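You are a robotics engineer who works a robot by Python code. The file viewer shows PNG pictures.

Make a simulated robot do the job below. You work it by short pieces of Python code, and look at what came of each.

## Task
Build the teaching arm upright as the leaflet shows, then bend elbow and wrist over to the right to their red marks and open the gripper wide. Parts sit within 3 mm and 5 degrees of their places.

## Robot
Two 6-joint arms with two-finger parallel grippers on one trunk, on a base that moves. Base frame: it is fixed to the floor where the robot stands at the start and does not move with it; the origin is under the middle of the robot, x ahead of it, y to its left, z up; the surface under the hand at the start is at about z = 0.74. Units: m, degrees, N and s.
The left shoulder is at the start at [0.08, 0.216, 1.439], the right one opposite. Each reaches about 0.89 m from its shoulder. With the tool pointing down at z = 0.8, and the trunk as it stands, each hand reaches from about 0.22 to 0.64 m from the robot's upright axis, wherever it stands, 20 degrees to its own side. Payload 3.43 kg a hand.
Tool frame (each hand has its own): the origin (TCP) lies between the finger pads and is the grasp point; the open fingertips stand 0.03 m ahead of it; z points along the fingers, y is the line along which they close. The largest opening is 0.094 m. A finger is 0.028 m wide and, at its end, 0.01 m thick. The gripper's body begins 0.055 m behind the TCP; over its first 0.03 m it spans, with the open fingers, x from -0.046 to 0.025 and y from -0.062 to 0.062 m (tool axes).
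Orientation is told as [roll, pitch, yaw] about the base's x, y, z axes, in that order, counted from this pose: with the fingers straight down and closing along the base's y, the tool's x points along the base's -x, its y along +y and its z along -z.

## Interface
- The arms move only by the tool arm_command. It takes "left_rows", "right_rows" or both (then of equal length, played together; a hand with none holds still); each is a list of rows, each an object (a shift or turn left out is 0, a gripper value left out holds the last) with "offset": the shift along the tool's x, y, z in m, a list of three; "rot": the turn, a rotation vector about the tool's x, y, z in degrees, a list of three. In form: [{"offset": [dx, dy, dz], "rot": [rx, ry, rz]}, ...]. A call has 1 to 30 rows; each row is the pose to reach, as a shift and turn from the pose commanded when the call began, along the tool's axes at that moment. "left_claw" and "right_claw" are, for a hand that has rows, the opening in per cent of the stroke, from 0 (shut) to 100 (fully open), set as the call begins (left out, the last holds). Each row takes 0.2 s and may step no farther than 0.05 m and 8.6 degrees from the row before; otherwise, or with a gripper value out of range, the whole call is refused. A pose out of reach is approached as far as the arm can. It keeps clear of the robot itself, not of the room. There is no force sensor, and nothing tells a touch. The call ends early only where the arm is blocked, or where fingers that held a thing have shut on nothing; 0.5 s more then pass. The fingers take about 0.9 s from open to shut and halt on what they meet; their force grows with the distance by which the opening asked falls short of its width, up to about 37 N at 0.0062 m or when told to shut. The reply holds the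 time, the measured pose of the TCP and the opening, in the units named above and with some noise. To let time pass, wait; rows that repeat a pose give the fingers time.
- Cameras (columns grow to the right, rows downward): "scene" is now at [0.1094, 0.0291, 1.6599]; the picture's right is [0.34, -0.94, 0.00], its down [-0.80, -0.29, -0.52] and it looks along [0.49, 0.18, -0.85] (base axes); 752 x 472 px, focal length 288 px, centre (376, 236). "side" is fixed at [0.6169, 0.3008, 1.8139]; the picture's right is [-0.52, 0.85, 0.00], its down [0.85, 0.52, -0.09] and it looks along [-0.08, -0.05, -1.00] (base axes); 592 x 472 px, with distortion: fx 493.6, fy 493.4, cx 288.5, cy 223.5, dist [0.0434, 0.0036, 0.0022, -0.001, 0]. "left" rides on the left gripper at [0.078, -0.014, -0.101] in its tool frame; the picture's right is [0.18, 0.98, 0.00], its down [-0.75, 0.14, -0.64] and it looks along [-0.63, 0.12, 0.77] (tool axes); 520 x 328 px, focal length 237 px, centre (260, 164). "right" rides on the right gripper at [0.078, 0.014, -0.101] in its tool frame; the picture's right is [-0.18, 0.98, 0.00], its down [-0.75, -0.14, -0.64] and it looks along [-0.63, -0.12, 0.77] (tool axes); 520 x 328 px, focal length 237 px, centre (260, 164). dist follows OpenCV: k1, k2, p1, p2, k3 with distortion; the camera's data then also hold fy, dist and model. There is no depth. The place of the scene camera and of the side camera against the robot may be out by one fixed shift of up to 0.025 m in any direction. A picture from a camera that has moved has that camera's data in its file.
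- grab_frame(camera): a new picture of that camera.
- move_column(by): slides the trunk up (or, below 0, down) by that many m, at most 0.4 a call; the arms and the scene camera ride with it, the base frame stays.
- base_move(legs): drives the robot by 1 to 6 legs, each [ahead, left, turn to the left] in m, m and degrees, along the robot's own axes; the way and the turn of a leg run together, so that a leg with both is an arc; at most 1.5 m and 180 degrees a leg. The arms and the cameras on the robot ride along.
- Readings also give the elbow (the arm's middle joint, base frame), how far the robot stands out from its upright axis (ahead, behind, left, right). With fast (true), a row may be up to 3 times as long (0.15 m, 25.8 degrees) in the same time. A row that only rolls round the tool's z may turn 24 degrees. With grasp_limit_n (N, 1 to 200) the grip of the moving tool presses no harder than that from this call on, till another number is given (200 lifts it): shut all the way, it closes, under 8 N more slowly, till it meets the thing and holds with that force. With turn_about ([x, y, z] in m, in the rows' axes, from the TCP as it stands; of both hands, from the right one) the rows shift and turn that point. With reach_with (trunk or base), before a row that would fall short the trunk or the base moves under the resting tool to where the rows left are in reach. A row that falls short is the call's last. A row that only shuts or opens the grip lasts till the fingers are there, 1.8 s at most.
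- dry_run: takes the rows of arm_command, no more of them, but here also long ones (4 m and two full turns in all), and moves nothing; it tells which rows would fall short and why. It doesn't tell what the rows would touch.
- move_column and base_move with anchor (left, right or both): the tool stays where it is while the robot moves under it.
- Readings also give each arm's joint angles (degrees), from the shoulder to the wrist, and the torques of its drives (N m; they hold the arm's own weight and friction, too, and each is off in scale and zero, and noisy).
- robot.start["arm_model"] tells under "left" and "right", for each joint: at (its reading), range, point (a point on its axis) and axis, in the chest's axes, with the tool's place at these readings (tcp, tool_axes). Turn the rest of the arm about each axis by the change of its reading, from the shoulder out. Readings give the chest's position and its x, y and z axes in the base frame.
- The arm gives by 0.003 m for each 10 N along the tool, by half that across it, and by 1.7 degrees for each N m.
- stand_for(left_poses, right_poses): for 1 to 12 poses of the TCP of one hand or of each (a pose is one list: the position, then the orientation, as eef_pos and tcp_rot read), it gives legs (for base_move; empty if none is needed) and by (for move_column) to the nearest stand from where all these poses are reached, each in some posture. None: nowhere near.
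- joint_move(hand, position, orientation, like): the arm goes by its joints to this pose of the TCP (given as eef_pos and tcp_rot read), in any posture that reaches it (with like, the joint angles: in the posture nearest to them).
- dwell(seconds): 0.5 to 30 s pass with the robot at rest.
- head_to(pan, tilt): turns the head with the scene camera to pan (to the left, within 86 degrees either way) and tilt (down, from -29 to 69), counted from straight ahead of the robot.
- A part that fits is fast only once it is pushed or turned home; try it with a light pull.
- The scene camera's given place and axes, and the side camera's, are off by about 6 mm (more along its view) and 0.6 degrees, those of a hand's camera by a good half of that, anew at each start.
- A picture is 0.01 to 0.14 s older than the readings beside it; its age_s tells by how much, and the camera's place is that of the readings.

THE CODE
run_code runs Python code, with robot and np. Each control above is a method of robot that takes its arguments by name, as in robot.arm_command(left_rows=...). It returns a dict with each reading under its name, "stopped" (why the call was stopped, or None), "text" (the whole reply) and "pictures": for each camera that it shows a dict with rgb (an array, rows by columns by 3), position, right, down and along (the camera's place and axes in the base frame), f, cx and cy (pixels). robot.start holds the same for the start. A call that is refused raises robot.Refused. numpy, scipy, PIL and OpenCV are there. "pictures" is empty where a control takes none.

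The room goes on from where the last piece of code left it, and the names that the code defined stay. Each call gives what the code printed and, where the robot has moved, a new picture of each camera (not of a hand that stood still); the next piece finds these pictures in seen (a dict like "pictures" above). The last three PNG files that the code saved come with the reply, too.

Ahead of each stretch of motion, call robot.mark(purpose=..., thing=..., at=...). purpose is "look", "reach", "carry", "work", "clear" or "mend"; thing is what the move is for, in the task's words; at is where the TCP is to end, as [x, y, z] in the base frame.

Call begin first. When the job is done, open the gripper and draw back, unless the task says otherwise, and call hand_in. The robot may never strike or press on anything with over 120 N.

Request:
begin()

```text
The code runs in /workdir/runs/start0.
time_s: 0.0
left_eef_pos: [0.3456, 0.4893, 0.9711]
left_tcp_rot: [0.0, 0.1, 0.0]
left_opening: 0.094
left_joint angles: [45.9, 6.1, 0.0, 107.8, 0.0, -113.9, -45.9]
left_joint torques: [-0.09, 9.71, -0.34, 6.33, 0.03, 0.04, 0.05]
left_elbow: [0.1295, 0.2688, 1.0816]
right_eef_pos: [0.5267, 0.0525, 1.0357]
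right_tcp_rot: [0.1, -0.1, 0.0]
right_opening: 0.0939
right_joint angles: [-30.9, 30.4, 0.0, 83.6, 0.0, -113.9, 30.9]
right_joint torques: [-0.57, 16.26, -0.74, 6.72, 0.04, -0.07, 0.05]
right_elbow: [0.2669, -0.106, 1.1432]
trunk travel left (down, up): [-0.771, 0.069]
robot x, y, heading: [-0.0017, 0.0005, -0.1]
stands out: [0.58, 0.332, 0.551, 0.311]
chest position: [0.0006, 0.0008, 1.4382]
chest axes: [[1.0, 0.0, -0.0002], [0.0, 1.0, -0.0001], [0.0002, 0.0001, 1.0]]
head pan, tilt: [20.1, 58.7]
at 0 s; pictures: scene, right, left, side
```

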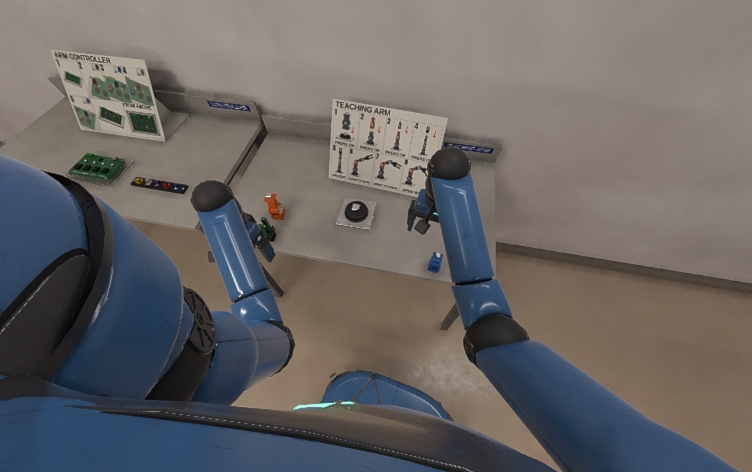

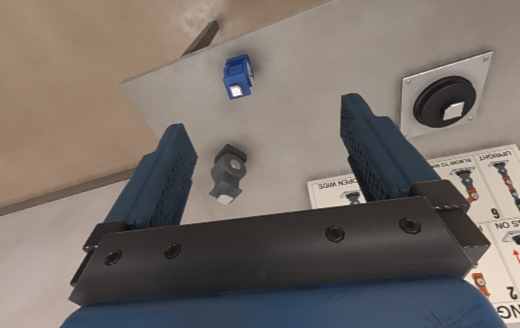

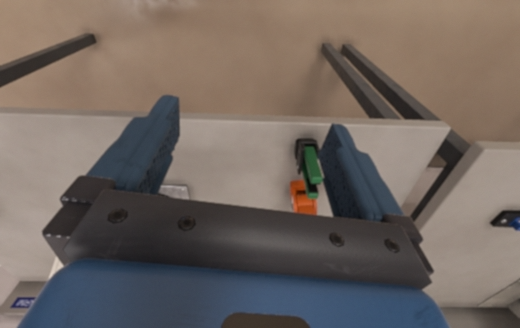

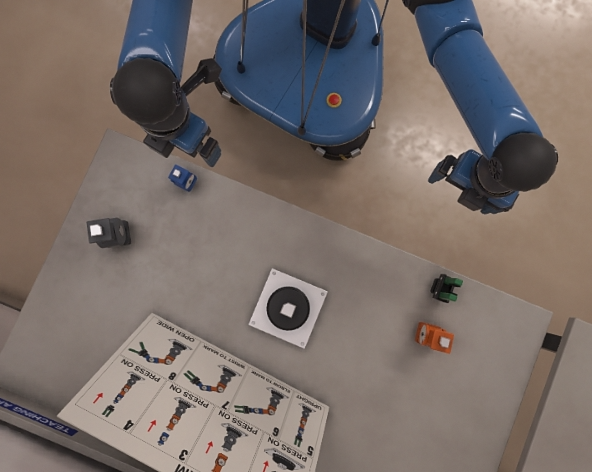

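```python
from PIL import Image
import cv2, os
print(os.getcwd())
S=robot.start
print(S.keys())
print(S['arm_model'])
P=S['pictures']
for k,v in P.items():
    print(k,{a:(b if a!='rgb' else b.shape) for a,b in v.items()})
def crop(p,box,s,name,rot=0):
    im=Image.fromarray(p['rgb'] if isinstance(p,dict) else p).crop(box)
    im=im.resize((int(im.width*s),int(im.height*s)),Image.BICUBIC)
    if rot: im=im.rotate(rot,expand=True,resample=Image.BICUBIC)
    im.save(name)
crop(P['scene'],(320,90,460,200),8,'a.png')
crop(P['side'],(50,300,340,472),4,'b.png',rot=205)
```

```text
/workdir/runs/start0
dict_keys(['stopped', 'text', 'time_s', 'left_eef_pos', 'left_tcp_rot', 'left_opening', 'left_joint angles', 'left_joint torques', 'left_elbow', 'right_eef_pos', 'right_tcp_rot', 'right_opening', 'right_joint angles', 'right_joint torques', 'right_elbow', 'trunk travel left (down, up)', 'robot x, y, heading', 'stands out', 'chest position', 'chest axes', 'head pan, tilt', 'pictures', 'arm_model'])
{'left': {'at': [45.89, 6.09, 0.0, 107.8, 0.0, -113.89, -45.89], 'range': [[-107.0, 107.0], [-66.0, 124.0], [0.0, 0.0], [2.0, 147.0], [-164.0, 164.0], [-115.0, 115.0], [-172.0, 172.0]], 'point': [[0.0797, 0.2155, 0.1021], [0.0797, 0.2155, 0.0003], [0.0878, 0.2238, -0.1079], [0.1322, 0.2695, -0.3562], [0.2073, 0.347, -0.3489], [0.3447, 0.4888, -0.2614], [0.3447, 0.4888, -0.3314]], 'axis': [[-0.0002, -0.0001, 1.0], [0.718, -0.696, 0.0001], [0.0, 0.0, 0.0], [0.718, -0.696, 0.0001], [-0.6363, -0.6565, -0.4051], [0.718, -0.696, 0.0], [-0.0002, -0.0002, 1.0]], 'slides': [False, False, False, False, False, False, False], 'tcp': [0.3447, 0.4888, -0.4664], 'tool_axes': [[-1.0, 0.0, -0.0002], [0.0, 1.0, 0.0002], [0.0002, 0.0002, -1.0]]}, 'right': {'at': [-30.92, 30.42, 0.0, 83.57, -0.03, -113.86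, 30.87], 'range': [[-107.0, 107.0], [-66.0, 124.0], [0.0, 0.0], [2.0, 147.0], [-164.0, 164.0], [-115.0, 115.0], [-172.0, 172.0]], 'point': [[0.0797, -0.2158, 0.1021], [0.0797, -0.2158, 0.0002], [0.1269, -0.1875, -0.0935], [0.2646, -0.1051, -0.2936], [0.3571, -0.0496, -0.286], [0.5263, 0.0518, -0.1982], [0.5265, 0.0518, -0.2682]], 'axis': [[0.0002, 0.0001, -1.0], [0.5139, -0.8578, 0.0], [0.0, 0.0, 0.0], [0.5139, -0.8578, 0.0], [0.7837, 0.4695, 0.4067], [0.5137, -0.858, 0.0005], [0.0023, 0.0008, -1.0]], 'slides': [False, False, False, False, False, False, False], 'tcp': [0.5268, 0.0519, -0.4032], 'tool_axes': [[-1.0, -0.0008, -0.0023], [-0.0008, 1.0, 0.0008], [0.0023, 0.0008, -1.0]]}}
scene {'position': array([0.1094, 0.0291, 1.6599]), 'right': array([ 0.3441, -0.9389,  0.    ]), 'down': array([-0.802, -0.294, -0.52 ]), 'along': array([ 0.4882,  0.1789, -0.8542]), 'f': 288.5, 'cx': 376.0, 'cy': 236.0, 'age_s': 0.019, 'rgb': (472, 752, 3)}
right {'position': array([0.4504, 0.066 , 1.1359]), 'right': array([1.829e-01, 9.831e-01, 6.000e-04]), 'down': array([ 0.7526, -0.1404,  0.6434]), 'along': array([ 0.6326, -0.1172, -0.7656]), 'f': 236.8, 'cx': 260.0, 'cy': 164.0, 'age_s': 0.042, 'rgb': (328, 520, 3)}
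left {'position': array([0.2674, 0.473 , 1.0723]), 'right': array([-0.1834,  0.983 ,  0.0022]), 'down': array([0.7548, 0.1394, 0.6409]), 'along': array([ 0.6298,  0.1193, -0.7676]), 'f': 236.8, 'cx': 260.0, 'cy': 164.0, 'age_s': 0.041, 'rgb': (328, 520, 3)}
side {'position': array([0.6169, 0.3008, 1.8139]), 'right': array([-0.5202,  0.854 ,  0.    ]), 'down': array([ 0.8507,  0.5182, -0.0881]), 'along': array([-0.0753, -0.0458, -0.9961]), 'f': 493.6, 'cx': 288.5, 'cy': 223.5, 'fy': 493.4, 'dist': array([ 0.0434,  0.0036,  0.0022, -0.001 ,  0.    ]), 'model': 'radial', 'age_s': 0.07, 'rgb': (472, 592, 3)}
at 0 s; pictures: a.png, b.png
```

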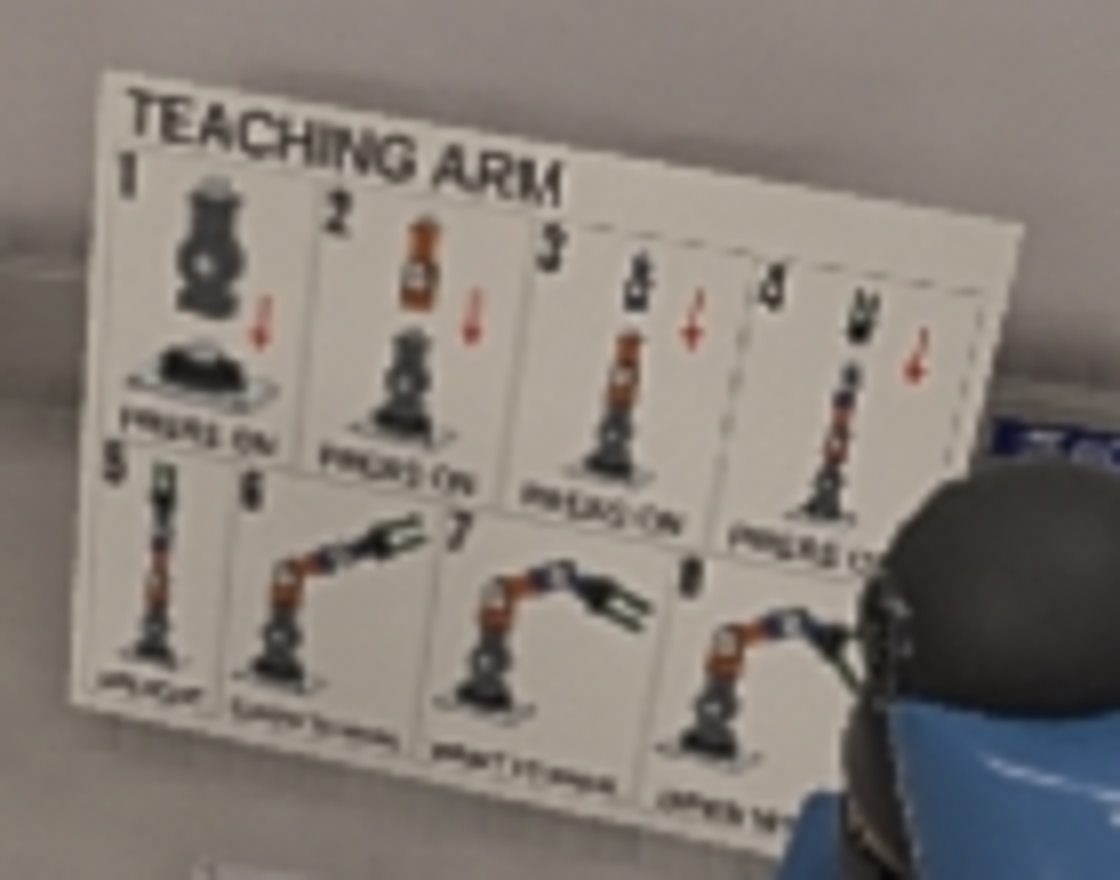

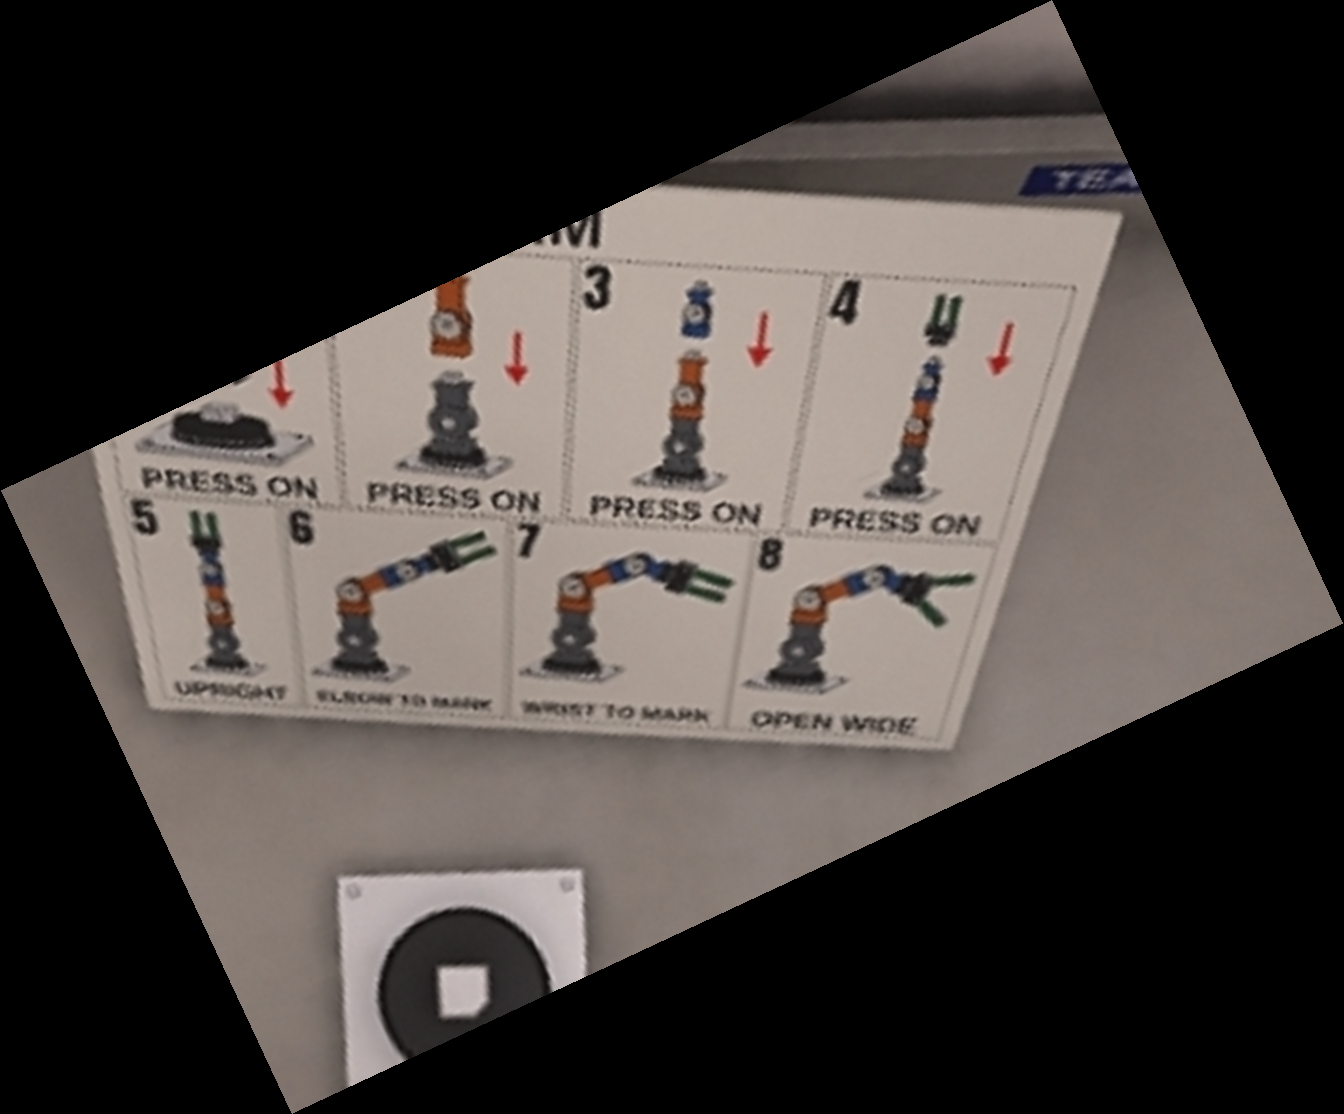

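```python
def grab(cam,n=8):
    ims=[];
    for i in range(n):
        p=robot.grab_frame(camera=cam)['pictures'][cam]
        ims.append(p['rgb'].astype(np.float32))
    q=dict(p); q['rgb']=np.clip(np.mean(ims,0)+.5,0,255).astype(np.uint8); q['std']=np.std(ims,0).mean()
    return q
G={c:grab(c,10) for c in ['scene','side','left','right']}
for c in G: print(c,G[c]['std'],G[c]['position'])
def tiles(lst,name,cols=3):
    ims=[]
    for (p,cx,cy,r,s) in lst:
        im=Image.fromarray(p['rgb']).crop((cx-r,cy-r,cx+r,cy+r)).resize((2*r*s,2*r*s),Image.BICUBIC)
        ims.append(im)
    w=max(i.width for i in ims)
    rows=(len(ims)+cols-1)//cols
    o=Image.new('RGB',(w*min(cols,len(ims)),w*rows))
    for k,i in enumerate(ims): o.paste(i,((k%cols)*w,(k//cols)*w))
    o.save(name)
s=G['side']
tiles([(s,288,308,48,6),(s,108,232,24,12),(s,182,178,24,12),(s,447,288,24,12),(s,435,338,24,12)],'a.png')
s=G['right']
tiles([(s,446,95,48,6),(s,238,78,32,9),(s,230,175,36,8),(G['left'],308,178,48,6)],'b.png',2)
s=G['scene']
tiles([(s,356,212,24,12),(s,273,208,24,12),(s,267,230,24,12),(s,435,262,24,12)],'c.png',2)
```

```text
scene 0.70627904 [0.1094 0.0291 1.6599]
side 0.7064203 [0.6169 0.3008 1.8139]
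left 3.6107988 [0.2674 0.473  1.0723]
right 5.8556237 [0.4504 0.066  1.1359]
at 0 s; pictures: a.png, b.png, c.png
```

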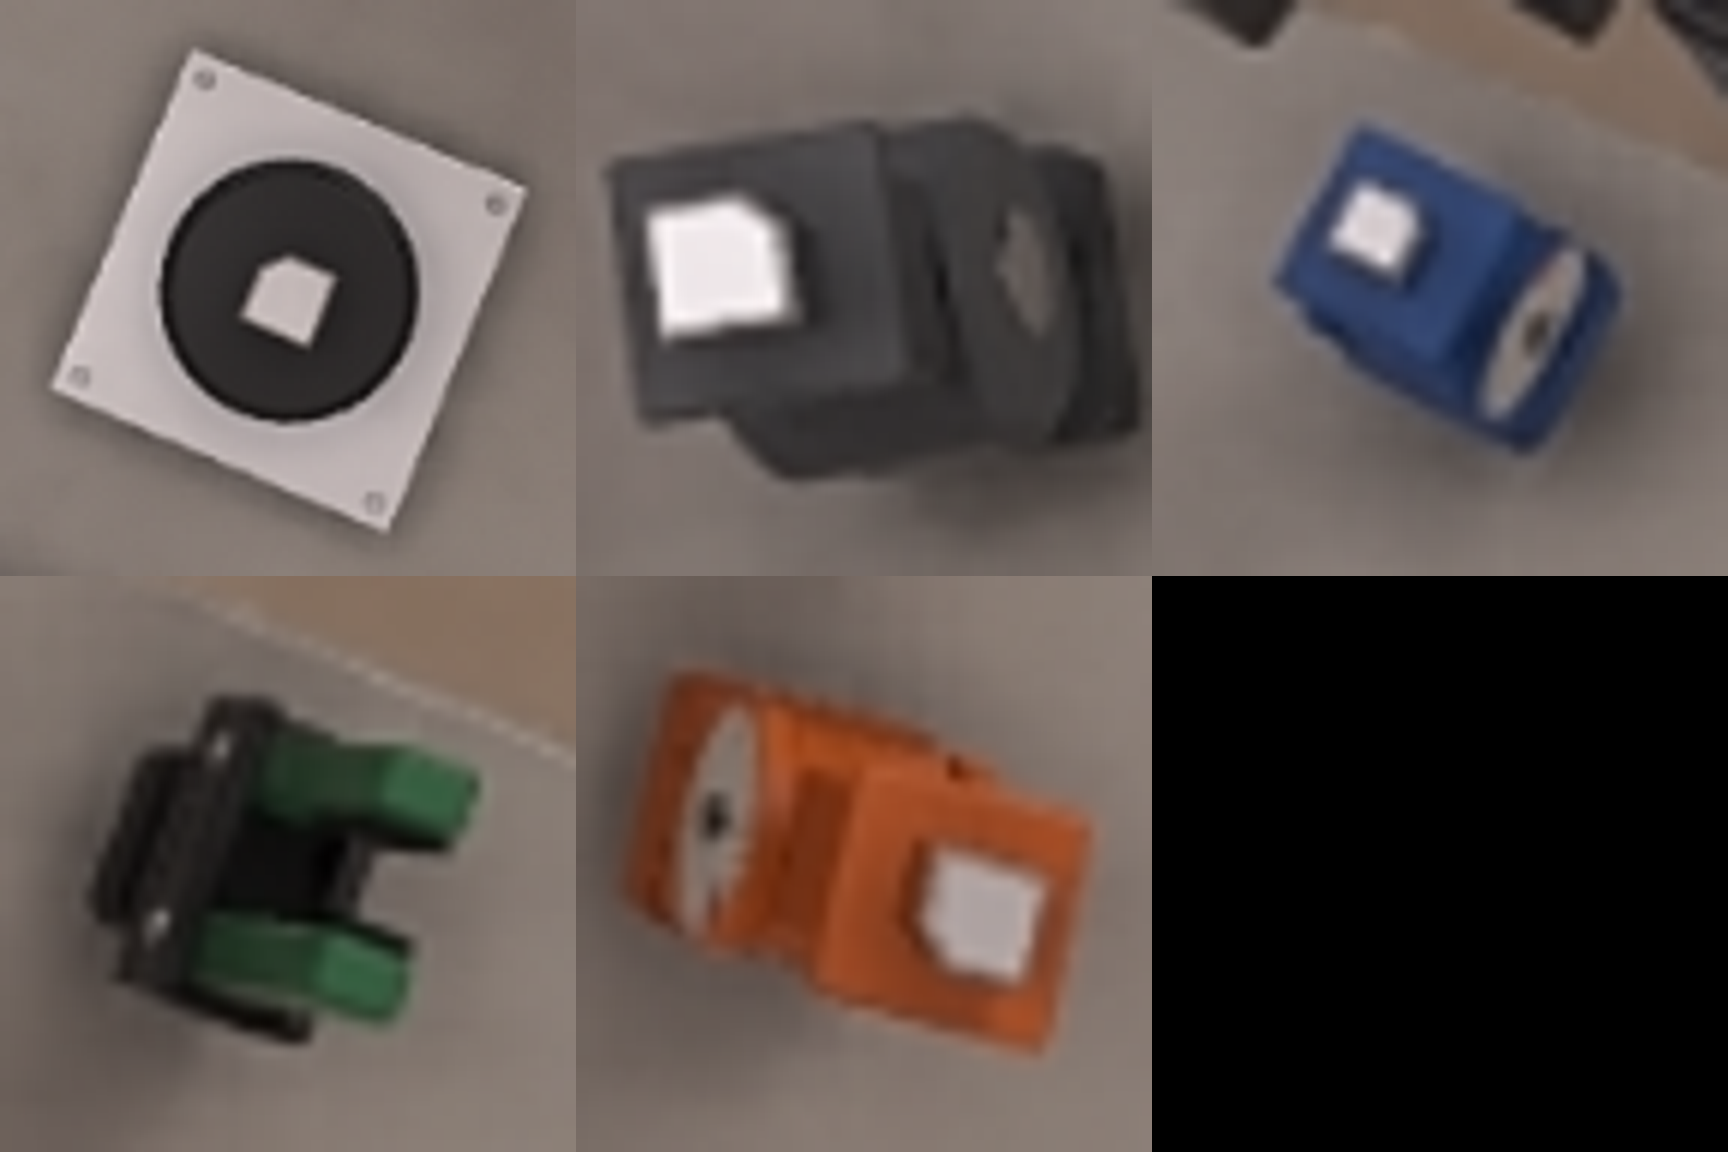

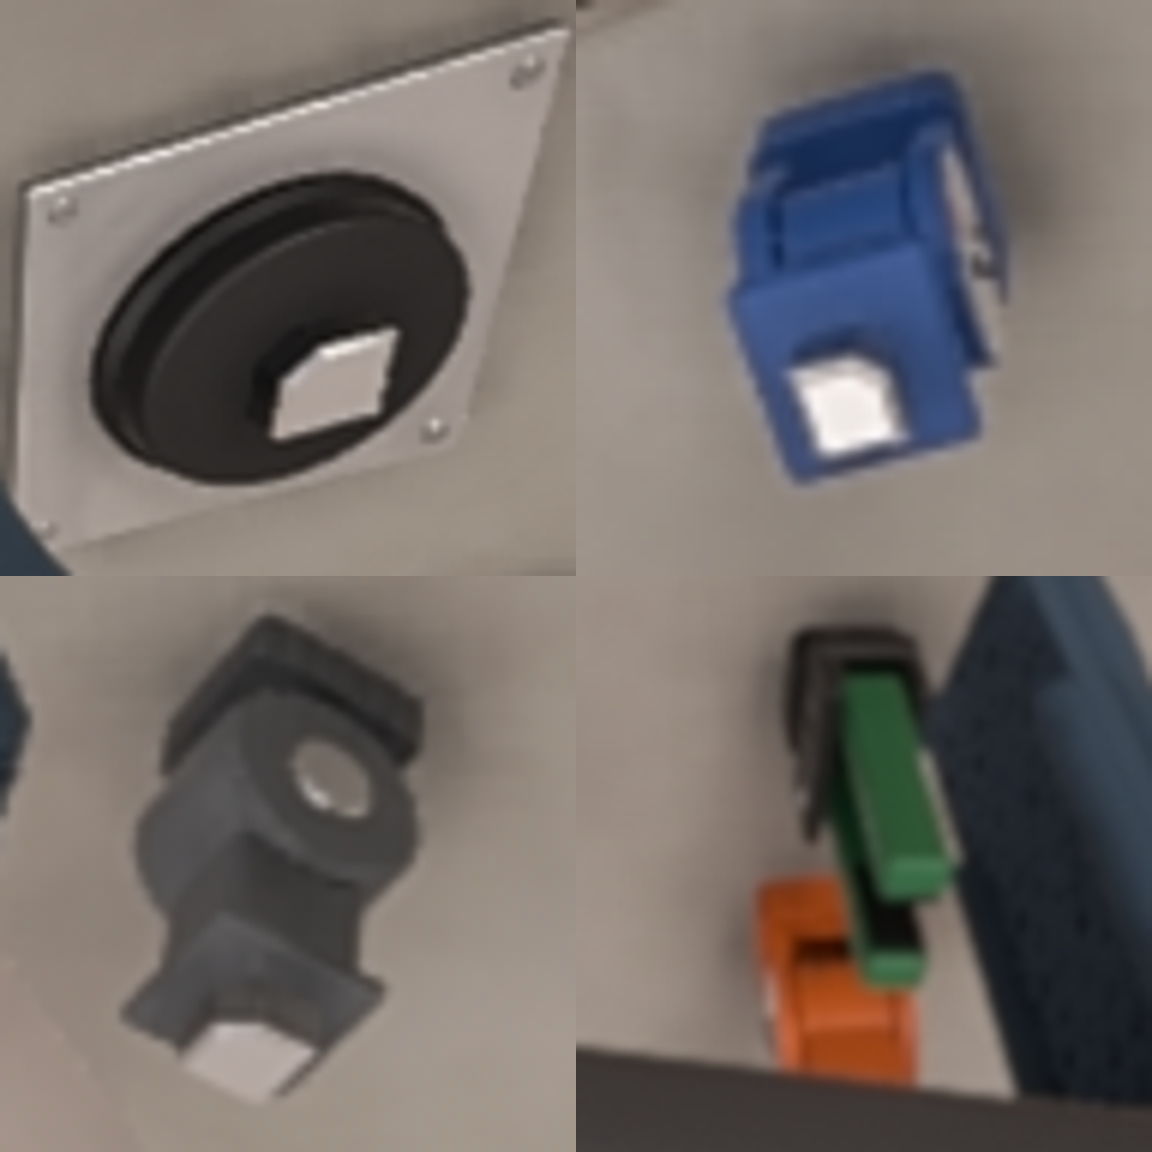

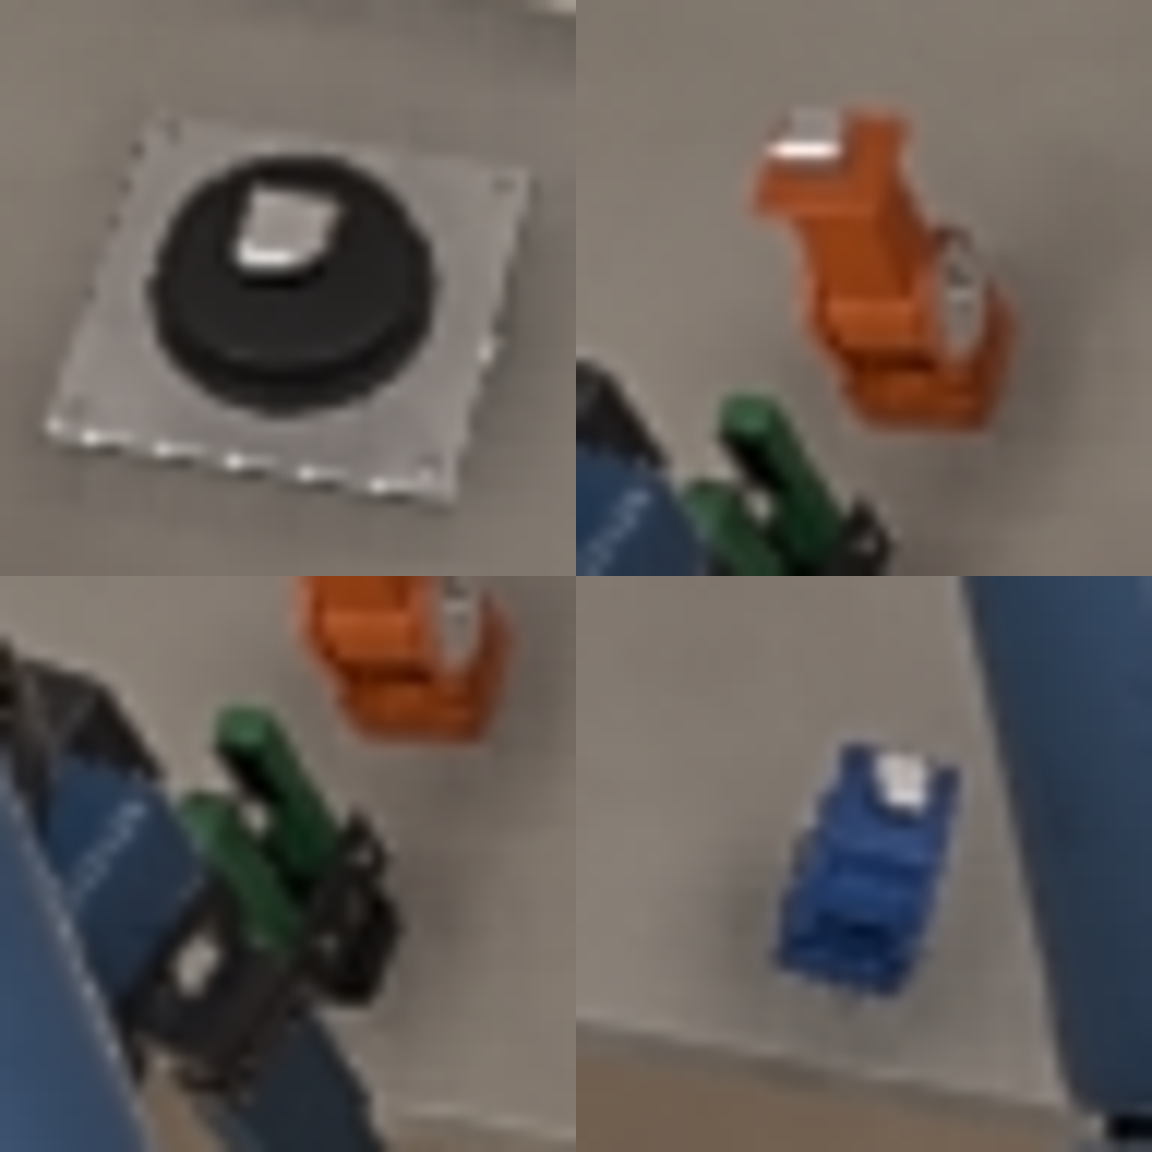

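```python
from scipy.spatial.transform import Rotation as Rot
from scipy.optimize import least_squares
np.set_printoptions(precision=4,suppress=True,linewidth=160)
def camR(p):
    M=np.array([p['right'],p['down'],p['along']],float)
    u,s,vt=np.linalg.svd(M); return u@vt
def ray(p,u,v):
    fy=p.get('fy',p['f'])
    x=(u-p['cx'])/p['f']; y=(v-p['cy'])/fy
    if p.get('dist') is not None:
        K=np.array([[p['f'],0,p['cx']],[0,fy,p['cy']],[0,0,1]])
        x,y=cv2.undistortPoints(np.array([[[u,v]]],float),K,np.array(p['dist'],float))[0,0]
    d=camR(p).T@np.array([x,y,1]); return np.array(p['position'],float),d/np.linalg.norm(d)
def proj(p,X):
    X=np.atleast_2d(np.array(X,float)); c=(X-np.array(p['position']))@camR(p).T
    x=c[:,0]/c[:,2]; y=c[:,1]/c[:,2]
    if p.get('dist') is not None:
        k1,k2,p1,p2,k3=p['dist']; r2=x*x+y*y; f=1+k1*r2+k2*r2**2+k3*r2**3
        x,y=x*f+2*p1*x*y+p2*(r2+2*x*x), y*f+p1*(r2+2*y*y)+2*p2*x*y
    return np.c_[p['f']*x+p['cx'],p.get('fy',p['f'])*y+p['cy']]
def onz(p,u,v,z):
    o,d=ray(p,u,v); return o+d*(z-o[2])/d[2]
def tri(obs):
    A=np.zeros((3,3));b=np.zeros(3);R=[]
    for p,u,v in obs:
        o,d=ray(p,u,v); M=np.eye(3)-np.outer(d,d); A+=M;b+=M@o;R.append((o,M))
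    X=np.linalg.solve(A,b); return X,[round(float(np.linalg.norm(M@(X-o))),4) for o,M in R]
sd,sc,rt,lf=G['side'],G['scene'],G['right'],G['left']
def T(o,s,x,y): return (o[0]+x/s,o[1]+y/s)
pl_side=[T((240,260),6,*q) for q in [(195,47),(528,187),(387,532),(51,386)]]
pl_right=[T((398,47),6,*q) for q in [(25,192),(570,25),(455,440)]]
pl_scene=[T((332,188),12,*q) for q in [(452,497),(45,432),(160,112),(530,170)]]
for i in range(4):
    print('plate',i,onz(sd,*pl_side[i],.744),onz(sc,*pl_scene[i],.744), onz(rt,*pl_right[i],.744) if i<3 else '')
    if i<3: print('   ',tri([(sd,*pl_side[i]),(rt,*pl_right[i])]),tri([(sd,*pl_side[i]),(sc,*pl_scene[i])]))
print('peg0',tri([(sd,*T((240,260),6,289,300)),(rt,*T((398,47),6,333,385))]),tri([(sd,*T((240,260),6,289,300)),(sc,*T((332,188),12,288,226))]))
print('grey',tri([(sd,*T((84,208),12,722-576,263)),(rt,*T((194,139),8,246,1058-576))]))
print('blue',tri([(sd,*T((158,154),12,1378-1152,226)),(rt,*T((206,46),9,846-576,406))]),tri([(sd,*T((158,154),12,1378-1152,226)),(sc,*T((411,238),12,903-576,777-576))]))
print('orange',tri([(sd,*T((411,314),12,980-576,915-576)),(sc,*T((249,184),12,812-576,130))]))
print('green1',tri([(sd,*T((423,264),12,430,786-576)),(lf,*T((260,130),6,915-576,875-576))]))
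print('green2',tri([(sd,*T((423,264),12,368,980-576)),(lf,*T((260,130),6,895-576,968-576))]))
for q in [(107,128),(551,313)]: print('table corner',onz(sd,*q,.74))
print(onz(rt,119,84,.74),onz(lf,449,124,.74))
for q in [(152,313),(329,405)]: print('leaf bottom',onz(sd,*q,.74))
print('leaf top right',tri([(sd,57,416),(sc,447.5,118)]))
```

```text
plate 0 [0.636  0.2721 0.744 ] [0.6519 0.2534 0.744 ] [0.6362 0.2719 0.744 ]
    (array([0.6361, 0.272 , 0.744 ]), [0.0001, 0.0001]) (array([0.6409, 0.2616, 0.7537]), [0.0119, 0.0119])
plate 1 [0.6165 0.3999 0.744 ] [0.6304 0.3835 0.744 ] [0.6164 0.4014 0.744 ]
    (array([0.6161, 0.3999, 0.7455]), [0.0004, 0.0004]) (array([0.6213, 0.3898, 0.7525]), [0.0104, 0.0104])
plate 2 [0.7459 0.4192 0.744 ] [0.7622 0.4005 0.744 ] [0.7427 0.4192 0.744 ]
    (array([0.7451, 0.4202, 0.7421]), [0.0013, 0.0013]) (array([0.7499, 0.4073, 0.7543]), [0.012, 0.012])
plate 3 [0.7646 0.291  0.744 ] [0.782  0.2749 0.744 ] 
peg0 (array([0.6917, 0.3466, 0.7799]), [0.0009, 0.0009]) (array([0.6964, 0.3358, 0.7903]), [0.0109, 0.0109])
grey (array([ 0.7478, -0.0525,  0.8584]), [0.0007, 0.0007])
blue (array([0.5718, 0.0106, 0.8303]), [0.0004, 0.0004]) (array([0.5764, 0.0004, 0.8369]), [0.0121, 0.0121])
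orange (array([0.5877, 0.6149, 0.8697]), [0.0079, 0.0079])
green1 (array([0.4688, 0.5928, 0.8436]), [0.0047, 0.0047])
green2 (array([0.5009, 0.5997, 0.8416]), [0.0051, 0.0051])
table corner [ 0.5629 -0.2006  0.74  ]
table corner [0.4081 0.8262 0.74  ]
[ 0.5589 -0.1978  0.74  ] [0.4027 0.8077 0.74  ]
leaf bottom [0.8513 0.1022 0.74  ]
leaf bottom [0.8181 0.5231 0.74  ]
leaf top right (array([0.9994, 0.1047, 1.0202]), [0.0111, 0.0111])
at 0 s; pictures: none, as the robot has not moved
```

```python
AM=S['arm_model']
def fk(h,q,full=False):
    m=AM[h]; R=np.eye(3); t=np.zeros(3); pts=[];axs=[]
    for i in range(7):
        ax=np.array(m['axis'][i]); p=np.array(m['point'][i])
        pts.append(R@p+t); axs.append(R@ax)
        if np.linalg.norm(ax)<.5: continue
        Ri=Rot.from_rotvec(ax/np.linalg.norm(ax)*np.radians(q[i]-m['at'][i])).as_matrix()
        t=R@(p-Ri@p)+t; R=R@Ri
    P_=R@np.array(m['tcp'])+t; Rt=R@np.array(m['tool_axes']).T
    return (P_,Rt,np.array(pts),np.array(axs)) if full else (P_,Rt)
IDX=[0,1,3,4,5,6]
def ik(h,P_,Rt,q0=None):
    m=AM[h]; q0=np.array(m['at'] if q0 is None else q0,float); rg=np.array(m['range'])[IDX]
    def f(x):
        q=np.zeros(7); q[IDX]=x; p,R=fk(h,q)
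        return np.r_[(p-P_)*1000,np.degrees(Rot.from_matrix(R@Rt.T).as_rotvec())*3]
    r=least_squares(f,np.clip(q0[IDX],rg[:,0]+.01,rg[:,1]-.01),bounds=(rg[:,0],rg[:,1]))
    q=np.zeros(7); q[IDX]=r.x; return q,np.linalg.norm(r.fun)
R0=np.diag([-1.,1,-1])
def Rrpy(r): return Rot.from_euler('xyz',r,degrees=True).as_matrix()@R0
def rpy(R): return Rot.from_matrix(R@R0.T).as_euler('xyz',degrees=True)
def Rz(a): return Rot.from_euler('z',a,degrees=True).as_matrix()
def Rx(a): return Rot.from_euler('x',a,degrees=True).as_matrix()
def Ry(a): return Rot.from_euler('y',a,degrees=True).as_matrix()
tests=[('right','greypick',(0,-.402,.83),-60),('right','greyplace',(0,0,.86),0),('left','orpick',(-.063,.287,.83),99),('left','orpick',(-.063,.287,.83),9),('left','orplace',(0,0,.97),0),('left','orhov',(0,0,1.05),0),
('right','bluepick',(-.167,-.314,.80),-98),('right','bluehov',(0,0,1.12),0),('left','grpick',(-.165,.278,.79),4),('left','grhov',(0,0,1.17),-90),('left','grhov',(0,0,1.17),90)]
for D,off,dz in [(0.56,-0.03,0),(0.58,-0.03,-0.03),(0.58,-0.03,0.065),(0.6,-0.03,-0.06),(0.6,-0.03,0.065)]:
    print(D,off,dz)
    for h,n,p,y in tests:
        q,e=ik(h,np.array([p[0]+D,p[1]-off,p[2]-1.4382-dz]),Rrpy([0,0,y]))
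        print('  ',h,n,q.round(0),round(e,1))
```

```text
0.56 -0.03 0
   right greypick [ 18.  28.   0.  51.  -0. -78.  42.] 0.0
   right greyplace [-27.  34.   0.  45.   0. -80.  27.] 0.0
   left orpick [ 14.  13.   0.  74.   0. -86.  85.] 0.0
   left orpick [ 14.  13.   0.  74.   0. -86.  -5.] 0.0
   left orplace [ -21.   27.    0.   77.    0. -104.   21.] 0.0
   left orhov [ -21.   30.    0.   87.    0. -115.   21.] 6.9
   right bluepick [ 12.  -4.   0.  89.  -0. -84.  86.] 0.0
   right bluehov [ -27.   35.    0.   88.   -0. -115.   27.] 33.1
   left grpick [ 16.  -3.   0.  85.   0. -82. -12.] 0.0
   left grhov [ -21.   30.    0.  103.    0. -115.  -69.] 65.8
   left grhov [ -21.   30.    0.  103.    0. -115.  111.] 65.8
0.58 -0.03 -0.03
   right greypick [ 17.  30.   0.  52.  -0. -82.  43.] 0.0
   right greyplace [-26.  37.   0.  46.   0. -83.  26.] 0.0
   left orpick [ 13.  15.   0.  75.   0. -91.  86.] 0.0
   left orpick [ 13.  15.   0.  75.   0. -91.  -4.] 0.0
   left orplace [ -20.   31.    0.   76.    0. -107.   20.] 0.0
   left orhov [ -20.   33.    0.   85.    0. -115.   20.] 15.3
   right bluepick [ 12.  -2.   0.  92.  -0. -89.  86.] 0.0
   right bluehov [ -26.   40.    0.   85.   -0. -115.   26.] 39.5
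   left grpick [ 15.  -1.   0.  88.   0. -88. -11.] 0.0
   left grhov [ -20.   35.    0.   99.    0. -115.  -70.] 72.4
   left grhov [ -20.   35.    0.   99.    0. -115.  110.] 72.4
0.58 -0.03 0.065
   right greypick [ 17.  42.   0.  12.  -0. -51.  43.] 14.3
   right greyplace [-26.  45.   0.  12.   0. -54.  26.] 18.6
   left orpick [ 13.  21.   0.  50.   0. -70.  86.] 0.0
   left orpick [ 13.  21.   0.  49.   0. -70.  -4.] 0.0
   left orplace [-20.  30.   0.  60.   0. -90.  20.] 0.0
   left orhov [ -20.   31.    0.   74.    0. -105.   20.] 0.0
   right bluepick [ 12.   2.   0.  69.  -0. -71.  86.] 0.0
   right bluehov [ -26.   37.    0.   75.   -0. -112.   26.] 0.0
   left grpick [ 15.   5.   0.  64.   0. -69. -11.] 0.0
   left grhov [ -20.   34.    0.   89.    0. -115.  -70.] 28.1
   left grhov [ -20.   34.    0.   89.    0. -115.  110.] 28.1
0.6 -0.03 -0.06
   right greypick [ 17.  33.   0.  53.  -0. -86.  43.] 0.0
   right greyplace [-25.  40.   0.  46.   0. -86.  25.] 0.0
   left orpick [ 13.  18.   0.  76.   0. -95.  86.] 0.0
   left orpick [ 13.  18.   0.  76.   0. -95.  -4.] 0.0
   left orplace [ -20.   35.    0.   74.    0. -109.   20.] 0.0
   left orhov [ -20.   38.    0.   82.    0. -115.   20.] 22.2
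   right bluepick [ 11.   1.   0.  94.  -0. -95.  87.] 0.0
   right bluehov [ -25.   45.    0.   80.   -0. -115.   25.] 44.1
   left grpick [ 15.   2.   0.  91.   0. -93. -11.] 0.0
   left grhov [ -20.   41.    0.   95.    0. -115.  -70.] 77.4
   left grhov [ -20.   41.    0.   95.    0. -115.  110.] 77.4
0.6 -0.03 0.065
   right greypick [ 17.  42.   0.  12.  -0. -50.  43.] 25.2
   right greyplace [-25.  46.   0.  12.   0. -52.  25.] 29.3
   left orpick [ 13.  26.   0.  41.   0. -67.  86.] 0.0
   left orpick [ 13.  26.   0.  41.   0. -67.  -4.] 0.0
   left orplace [-20.  35.   0.  53.   0. -87.  20.] 0.0
   left orhov [ -20.   34.    0.   68.    0. -102.   20.] 0.0
   right bluepick [ 11.   6.   0.  65.  -0. -70.  87.] 0.0
   right bluehov [ -25.   41.    0.   69.   -0. -110.   25.] 0.0
   left grpick [ 15.   8.   0.  60.   0. -68. -11.] 0.0
   left grhov [ -20.   38.    0.   82.    0. -115.  -70.] 19.7
   left grhov [ -20.   38.    0.   82.    0. -115.  110.] 19.7
at 0 s; pictures: none, as the robot has not moved
```

```python
G0=G
robot.mark(purpose='reach',thing='grey shoulder part of the teaching arm',at=[0.644,0.362,1.036])
r=robot.base_move(legs=[[0.148,0.2205,8.6]])
print(r['text'])
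G1={c:grab(c,12) for c in ['scene','side','left','right']}
for c in G1: print(c,G1[c]['position'],G1[c]['along'])
print(robot.grab_frame(camera='right')['text'])
```

```text
time_s: 2.5
left_eef_pos: [0.3984, 0.7704, 0.9717]
left_tcp_rot: [0.0, 0.1, 8.4]
left_opening: 0.094
left_joint angles: [45.9, 6.1, 0.0, 107.8, 0.0, -113.9, -45.9]
left_joint torques: [-0.16, 10.19, -0.35, 6.25, 0.01, 0.0, 0.03]
left_elbow: [0.2183, 0.5207, 1.0833]
right_eef_pos: [0.6407, 0.3642, 1.0352]
right_tcp_rot: [0.0, -0.2, 8.3]
right_opening: 0.0939
right_joint angles: [-30.9, 30.4, 0.0, 83.6, 0.0, -113.9, 30.9]
right_joint torques: [-0.34, 16.7, -0.75, 6.93, -0.01, -0.12, 0.06]
right_elbow: [0.4037, 0.1679, 1.1488]
trunk travel left (down, up): [-0.771, 0.069]
robot x, y, heading: [0.1296, 0.2364, 8.5]
stands out: [0.58, 0.41, 0.552, 0.356]
chest position: [0.1275, 0.2371, 1.4403]
chest axes: [[0.9893, 0.1458, -0.0007], [-0.1458, 0.9893, -0.0009], [0.0006, 0.001, 1.0]]
head pan, tilt: [20.1, 58.7]
scene [0.2318 0.2816 1.6598] [ 0.4564  0.2473 -0.8547]
side [0.6169 0.3008 1.8139] [-0.0753 -0.0458 -0.9961]
left [0.3222 0.7445 1.0728] [ 0.6053  0.2083 -0.7683]
right [0.563  0.368  1.1356] [ 0.6414 -0.0248 -0.7667]
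taken
at 3 s; pictures: scene, right, left, side
```

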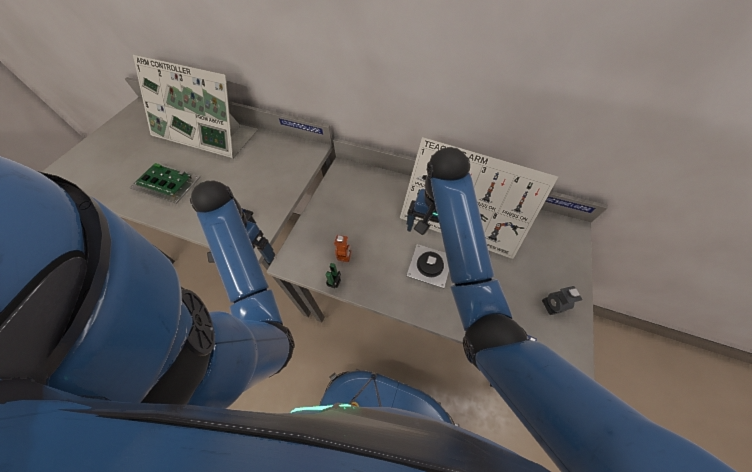

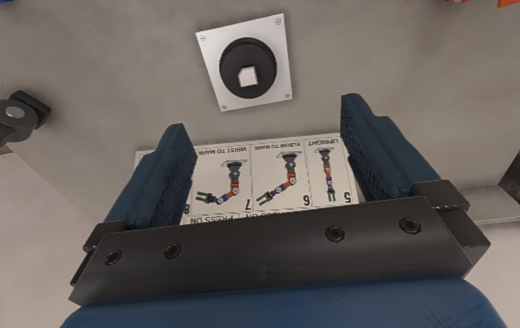

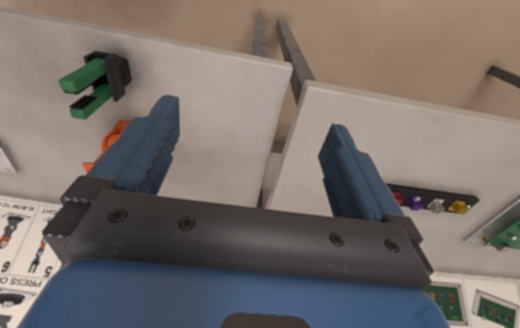

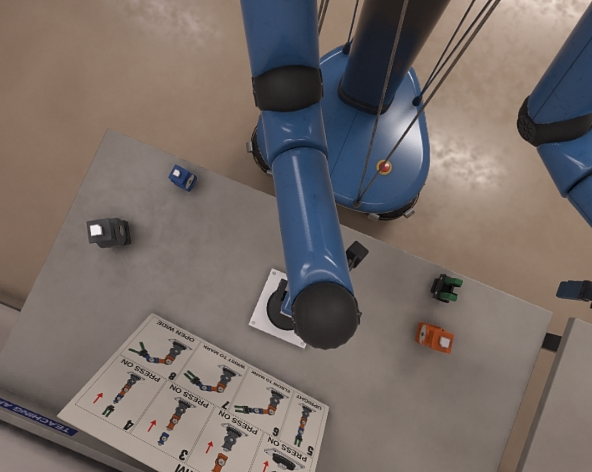

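```python
def crop(p,box,s,name,rot=0,gam=1.0,segs=None,pts=None,grid=0):
    a=p['rgb'] if isinstance(p,dict) else p
    if gam!=1: a=(255*(a/255.)**gam).astype(np.uint8)
    im=Image.fromarray(a).crop(box)
    im=im.resize((int(im.width*s),int(im.height*s)),Image.BICUBIC)
    from PIL import ImageDraw
    d=ImageDraw.Draw(im)
    f=lambda uv:((uv[0]-box[0])*s,(uv[1]-box[1])*s)
    if segs is not None:
        for A,B in segs:
            uv=proj(p,[A,B]); d.line([f(uv[0]),f(uv[1])],fill=(0,255,255),width=1)
    if pts is not None:
        for uv in proj(p,pts):
            x,y=f(uv); d.ellipse([x-3,y-3,x+3,y+3],outline=(255,0,255))
    if rot: im=im.rotate(rot,expand=True,resample=Image.BICUBIC)
    if name: im.save(name)
    return im
crop(G1['right'],(185,5,305,120),9,'a.png')
crop(G1['right'],(180,130,360,230),8,'b.png',rot=180)
crop(G1['left'],(50,40,150,130),10,'c.png',gam=.6)
```

```text
at 3 s; pictures: a.png, b.png, c.png
```

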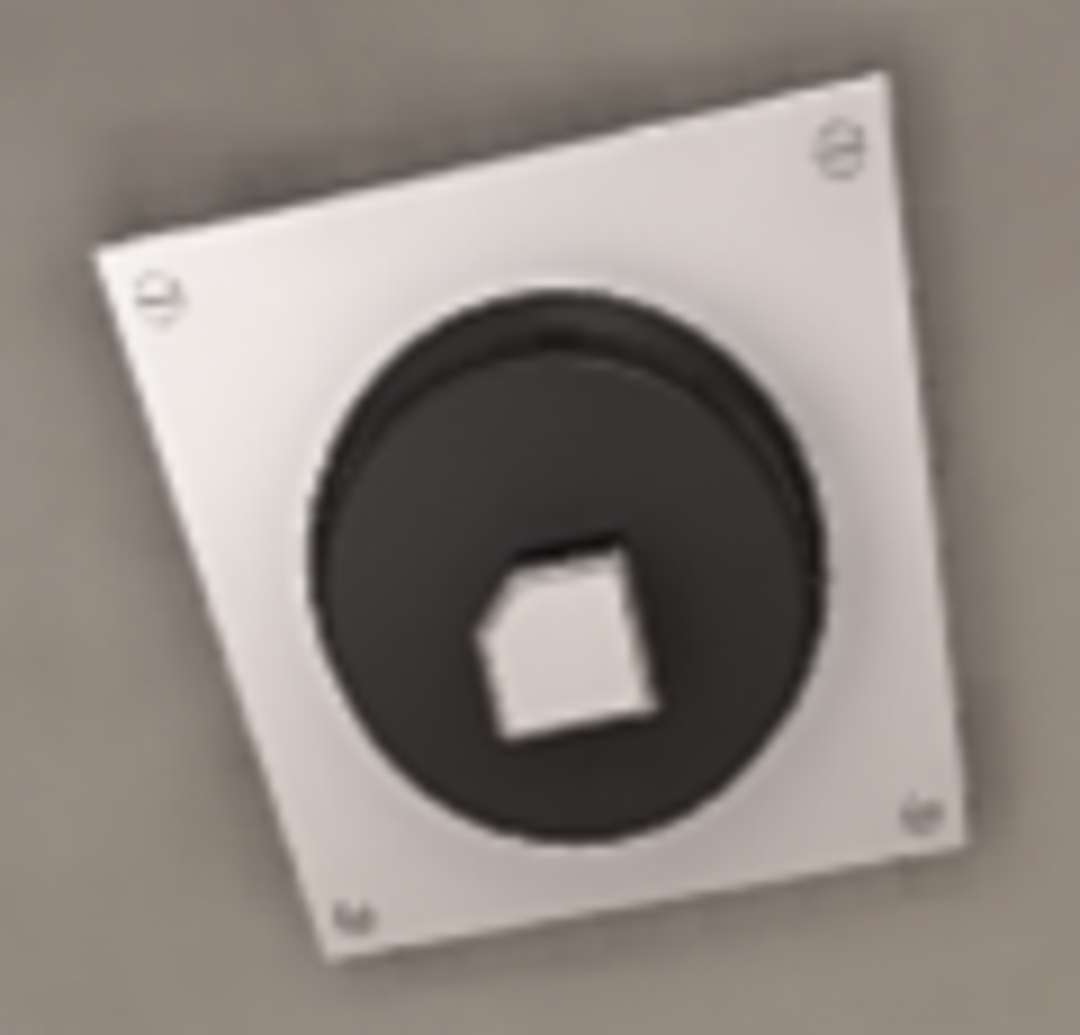

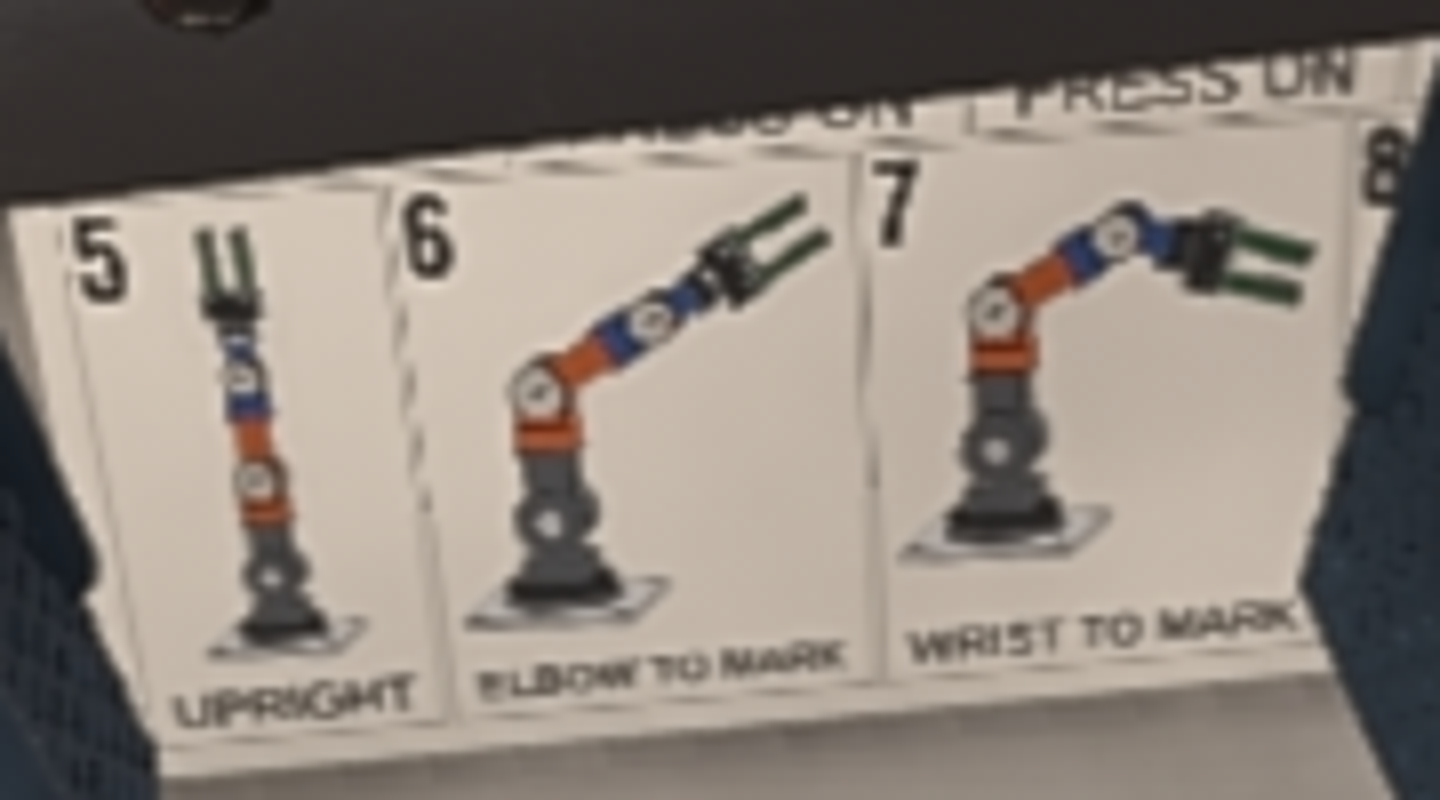

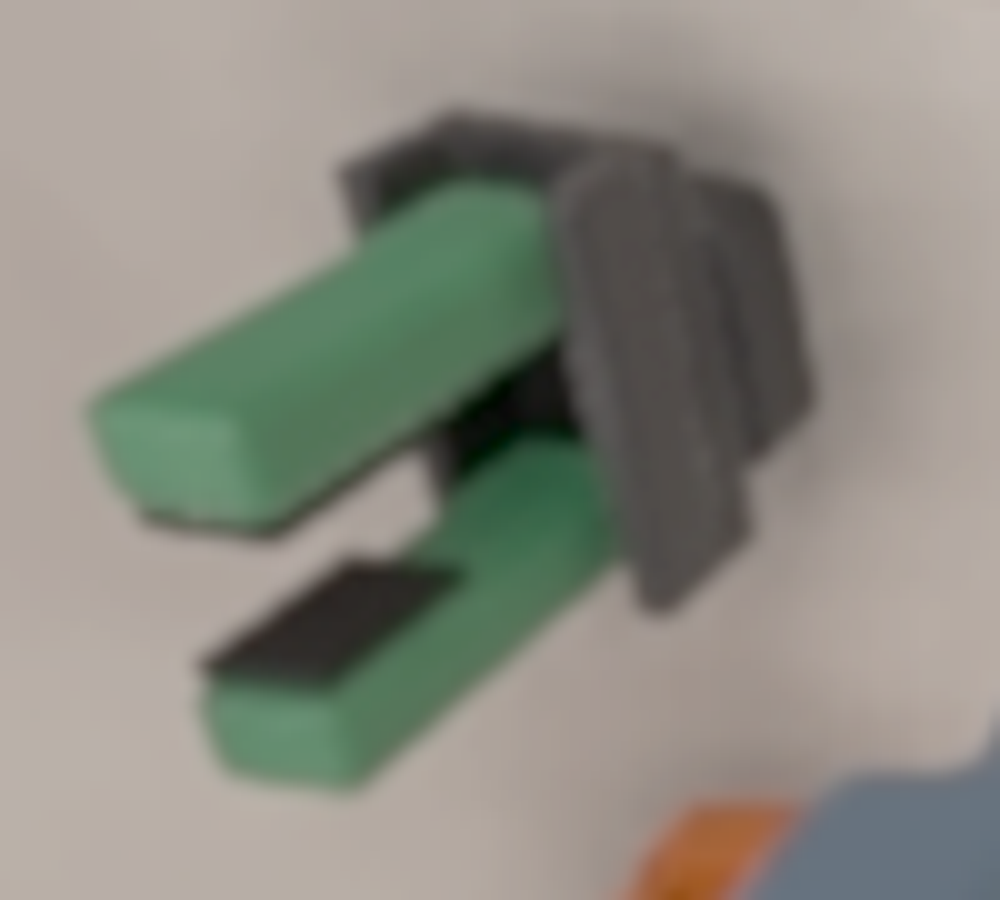

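```python
crop(G1['scene'],(310,228,370,296),14,'a.png',gam=.7)
crop(G1['scene'],(532,278,592,322),16,'b.png',gam=.6)
crop(G1['right'],(0,80,70,160),12,'c.png',gam=.6)
```

```text
at 3 s; pictures: a.png, b.png, c.png
```

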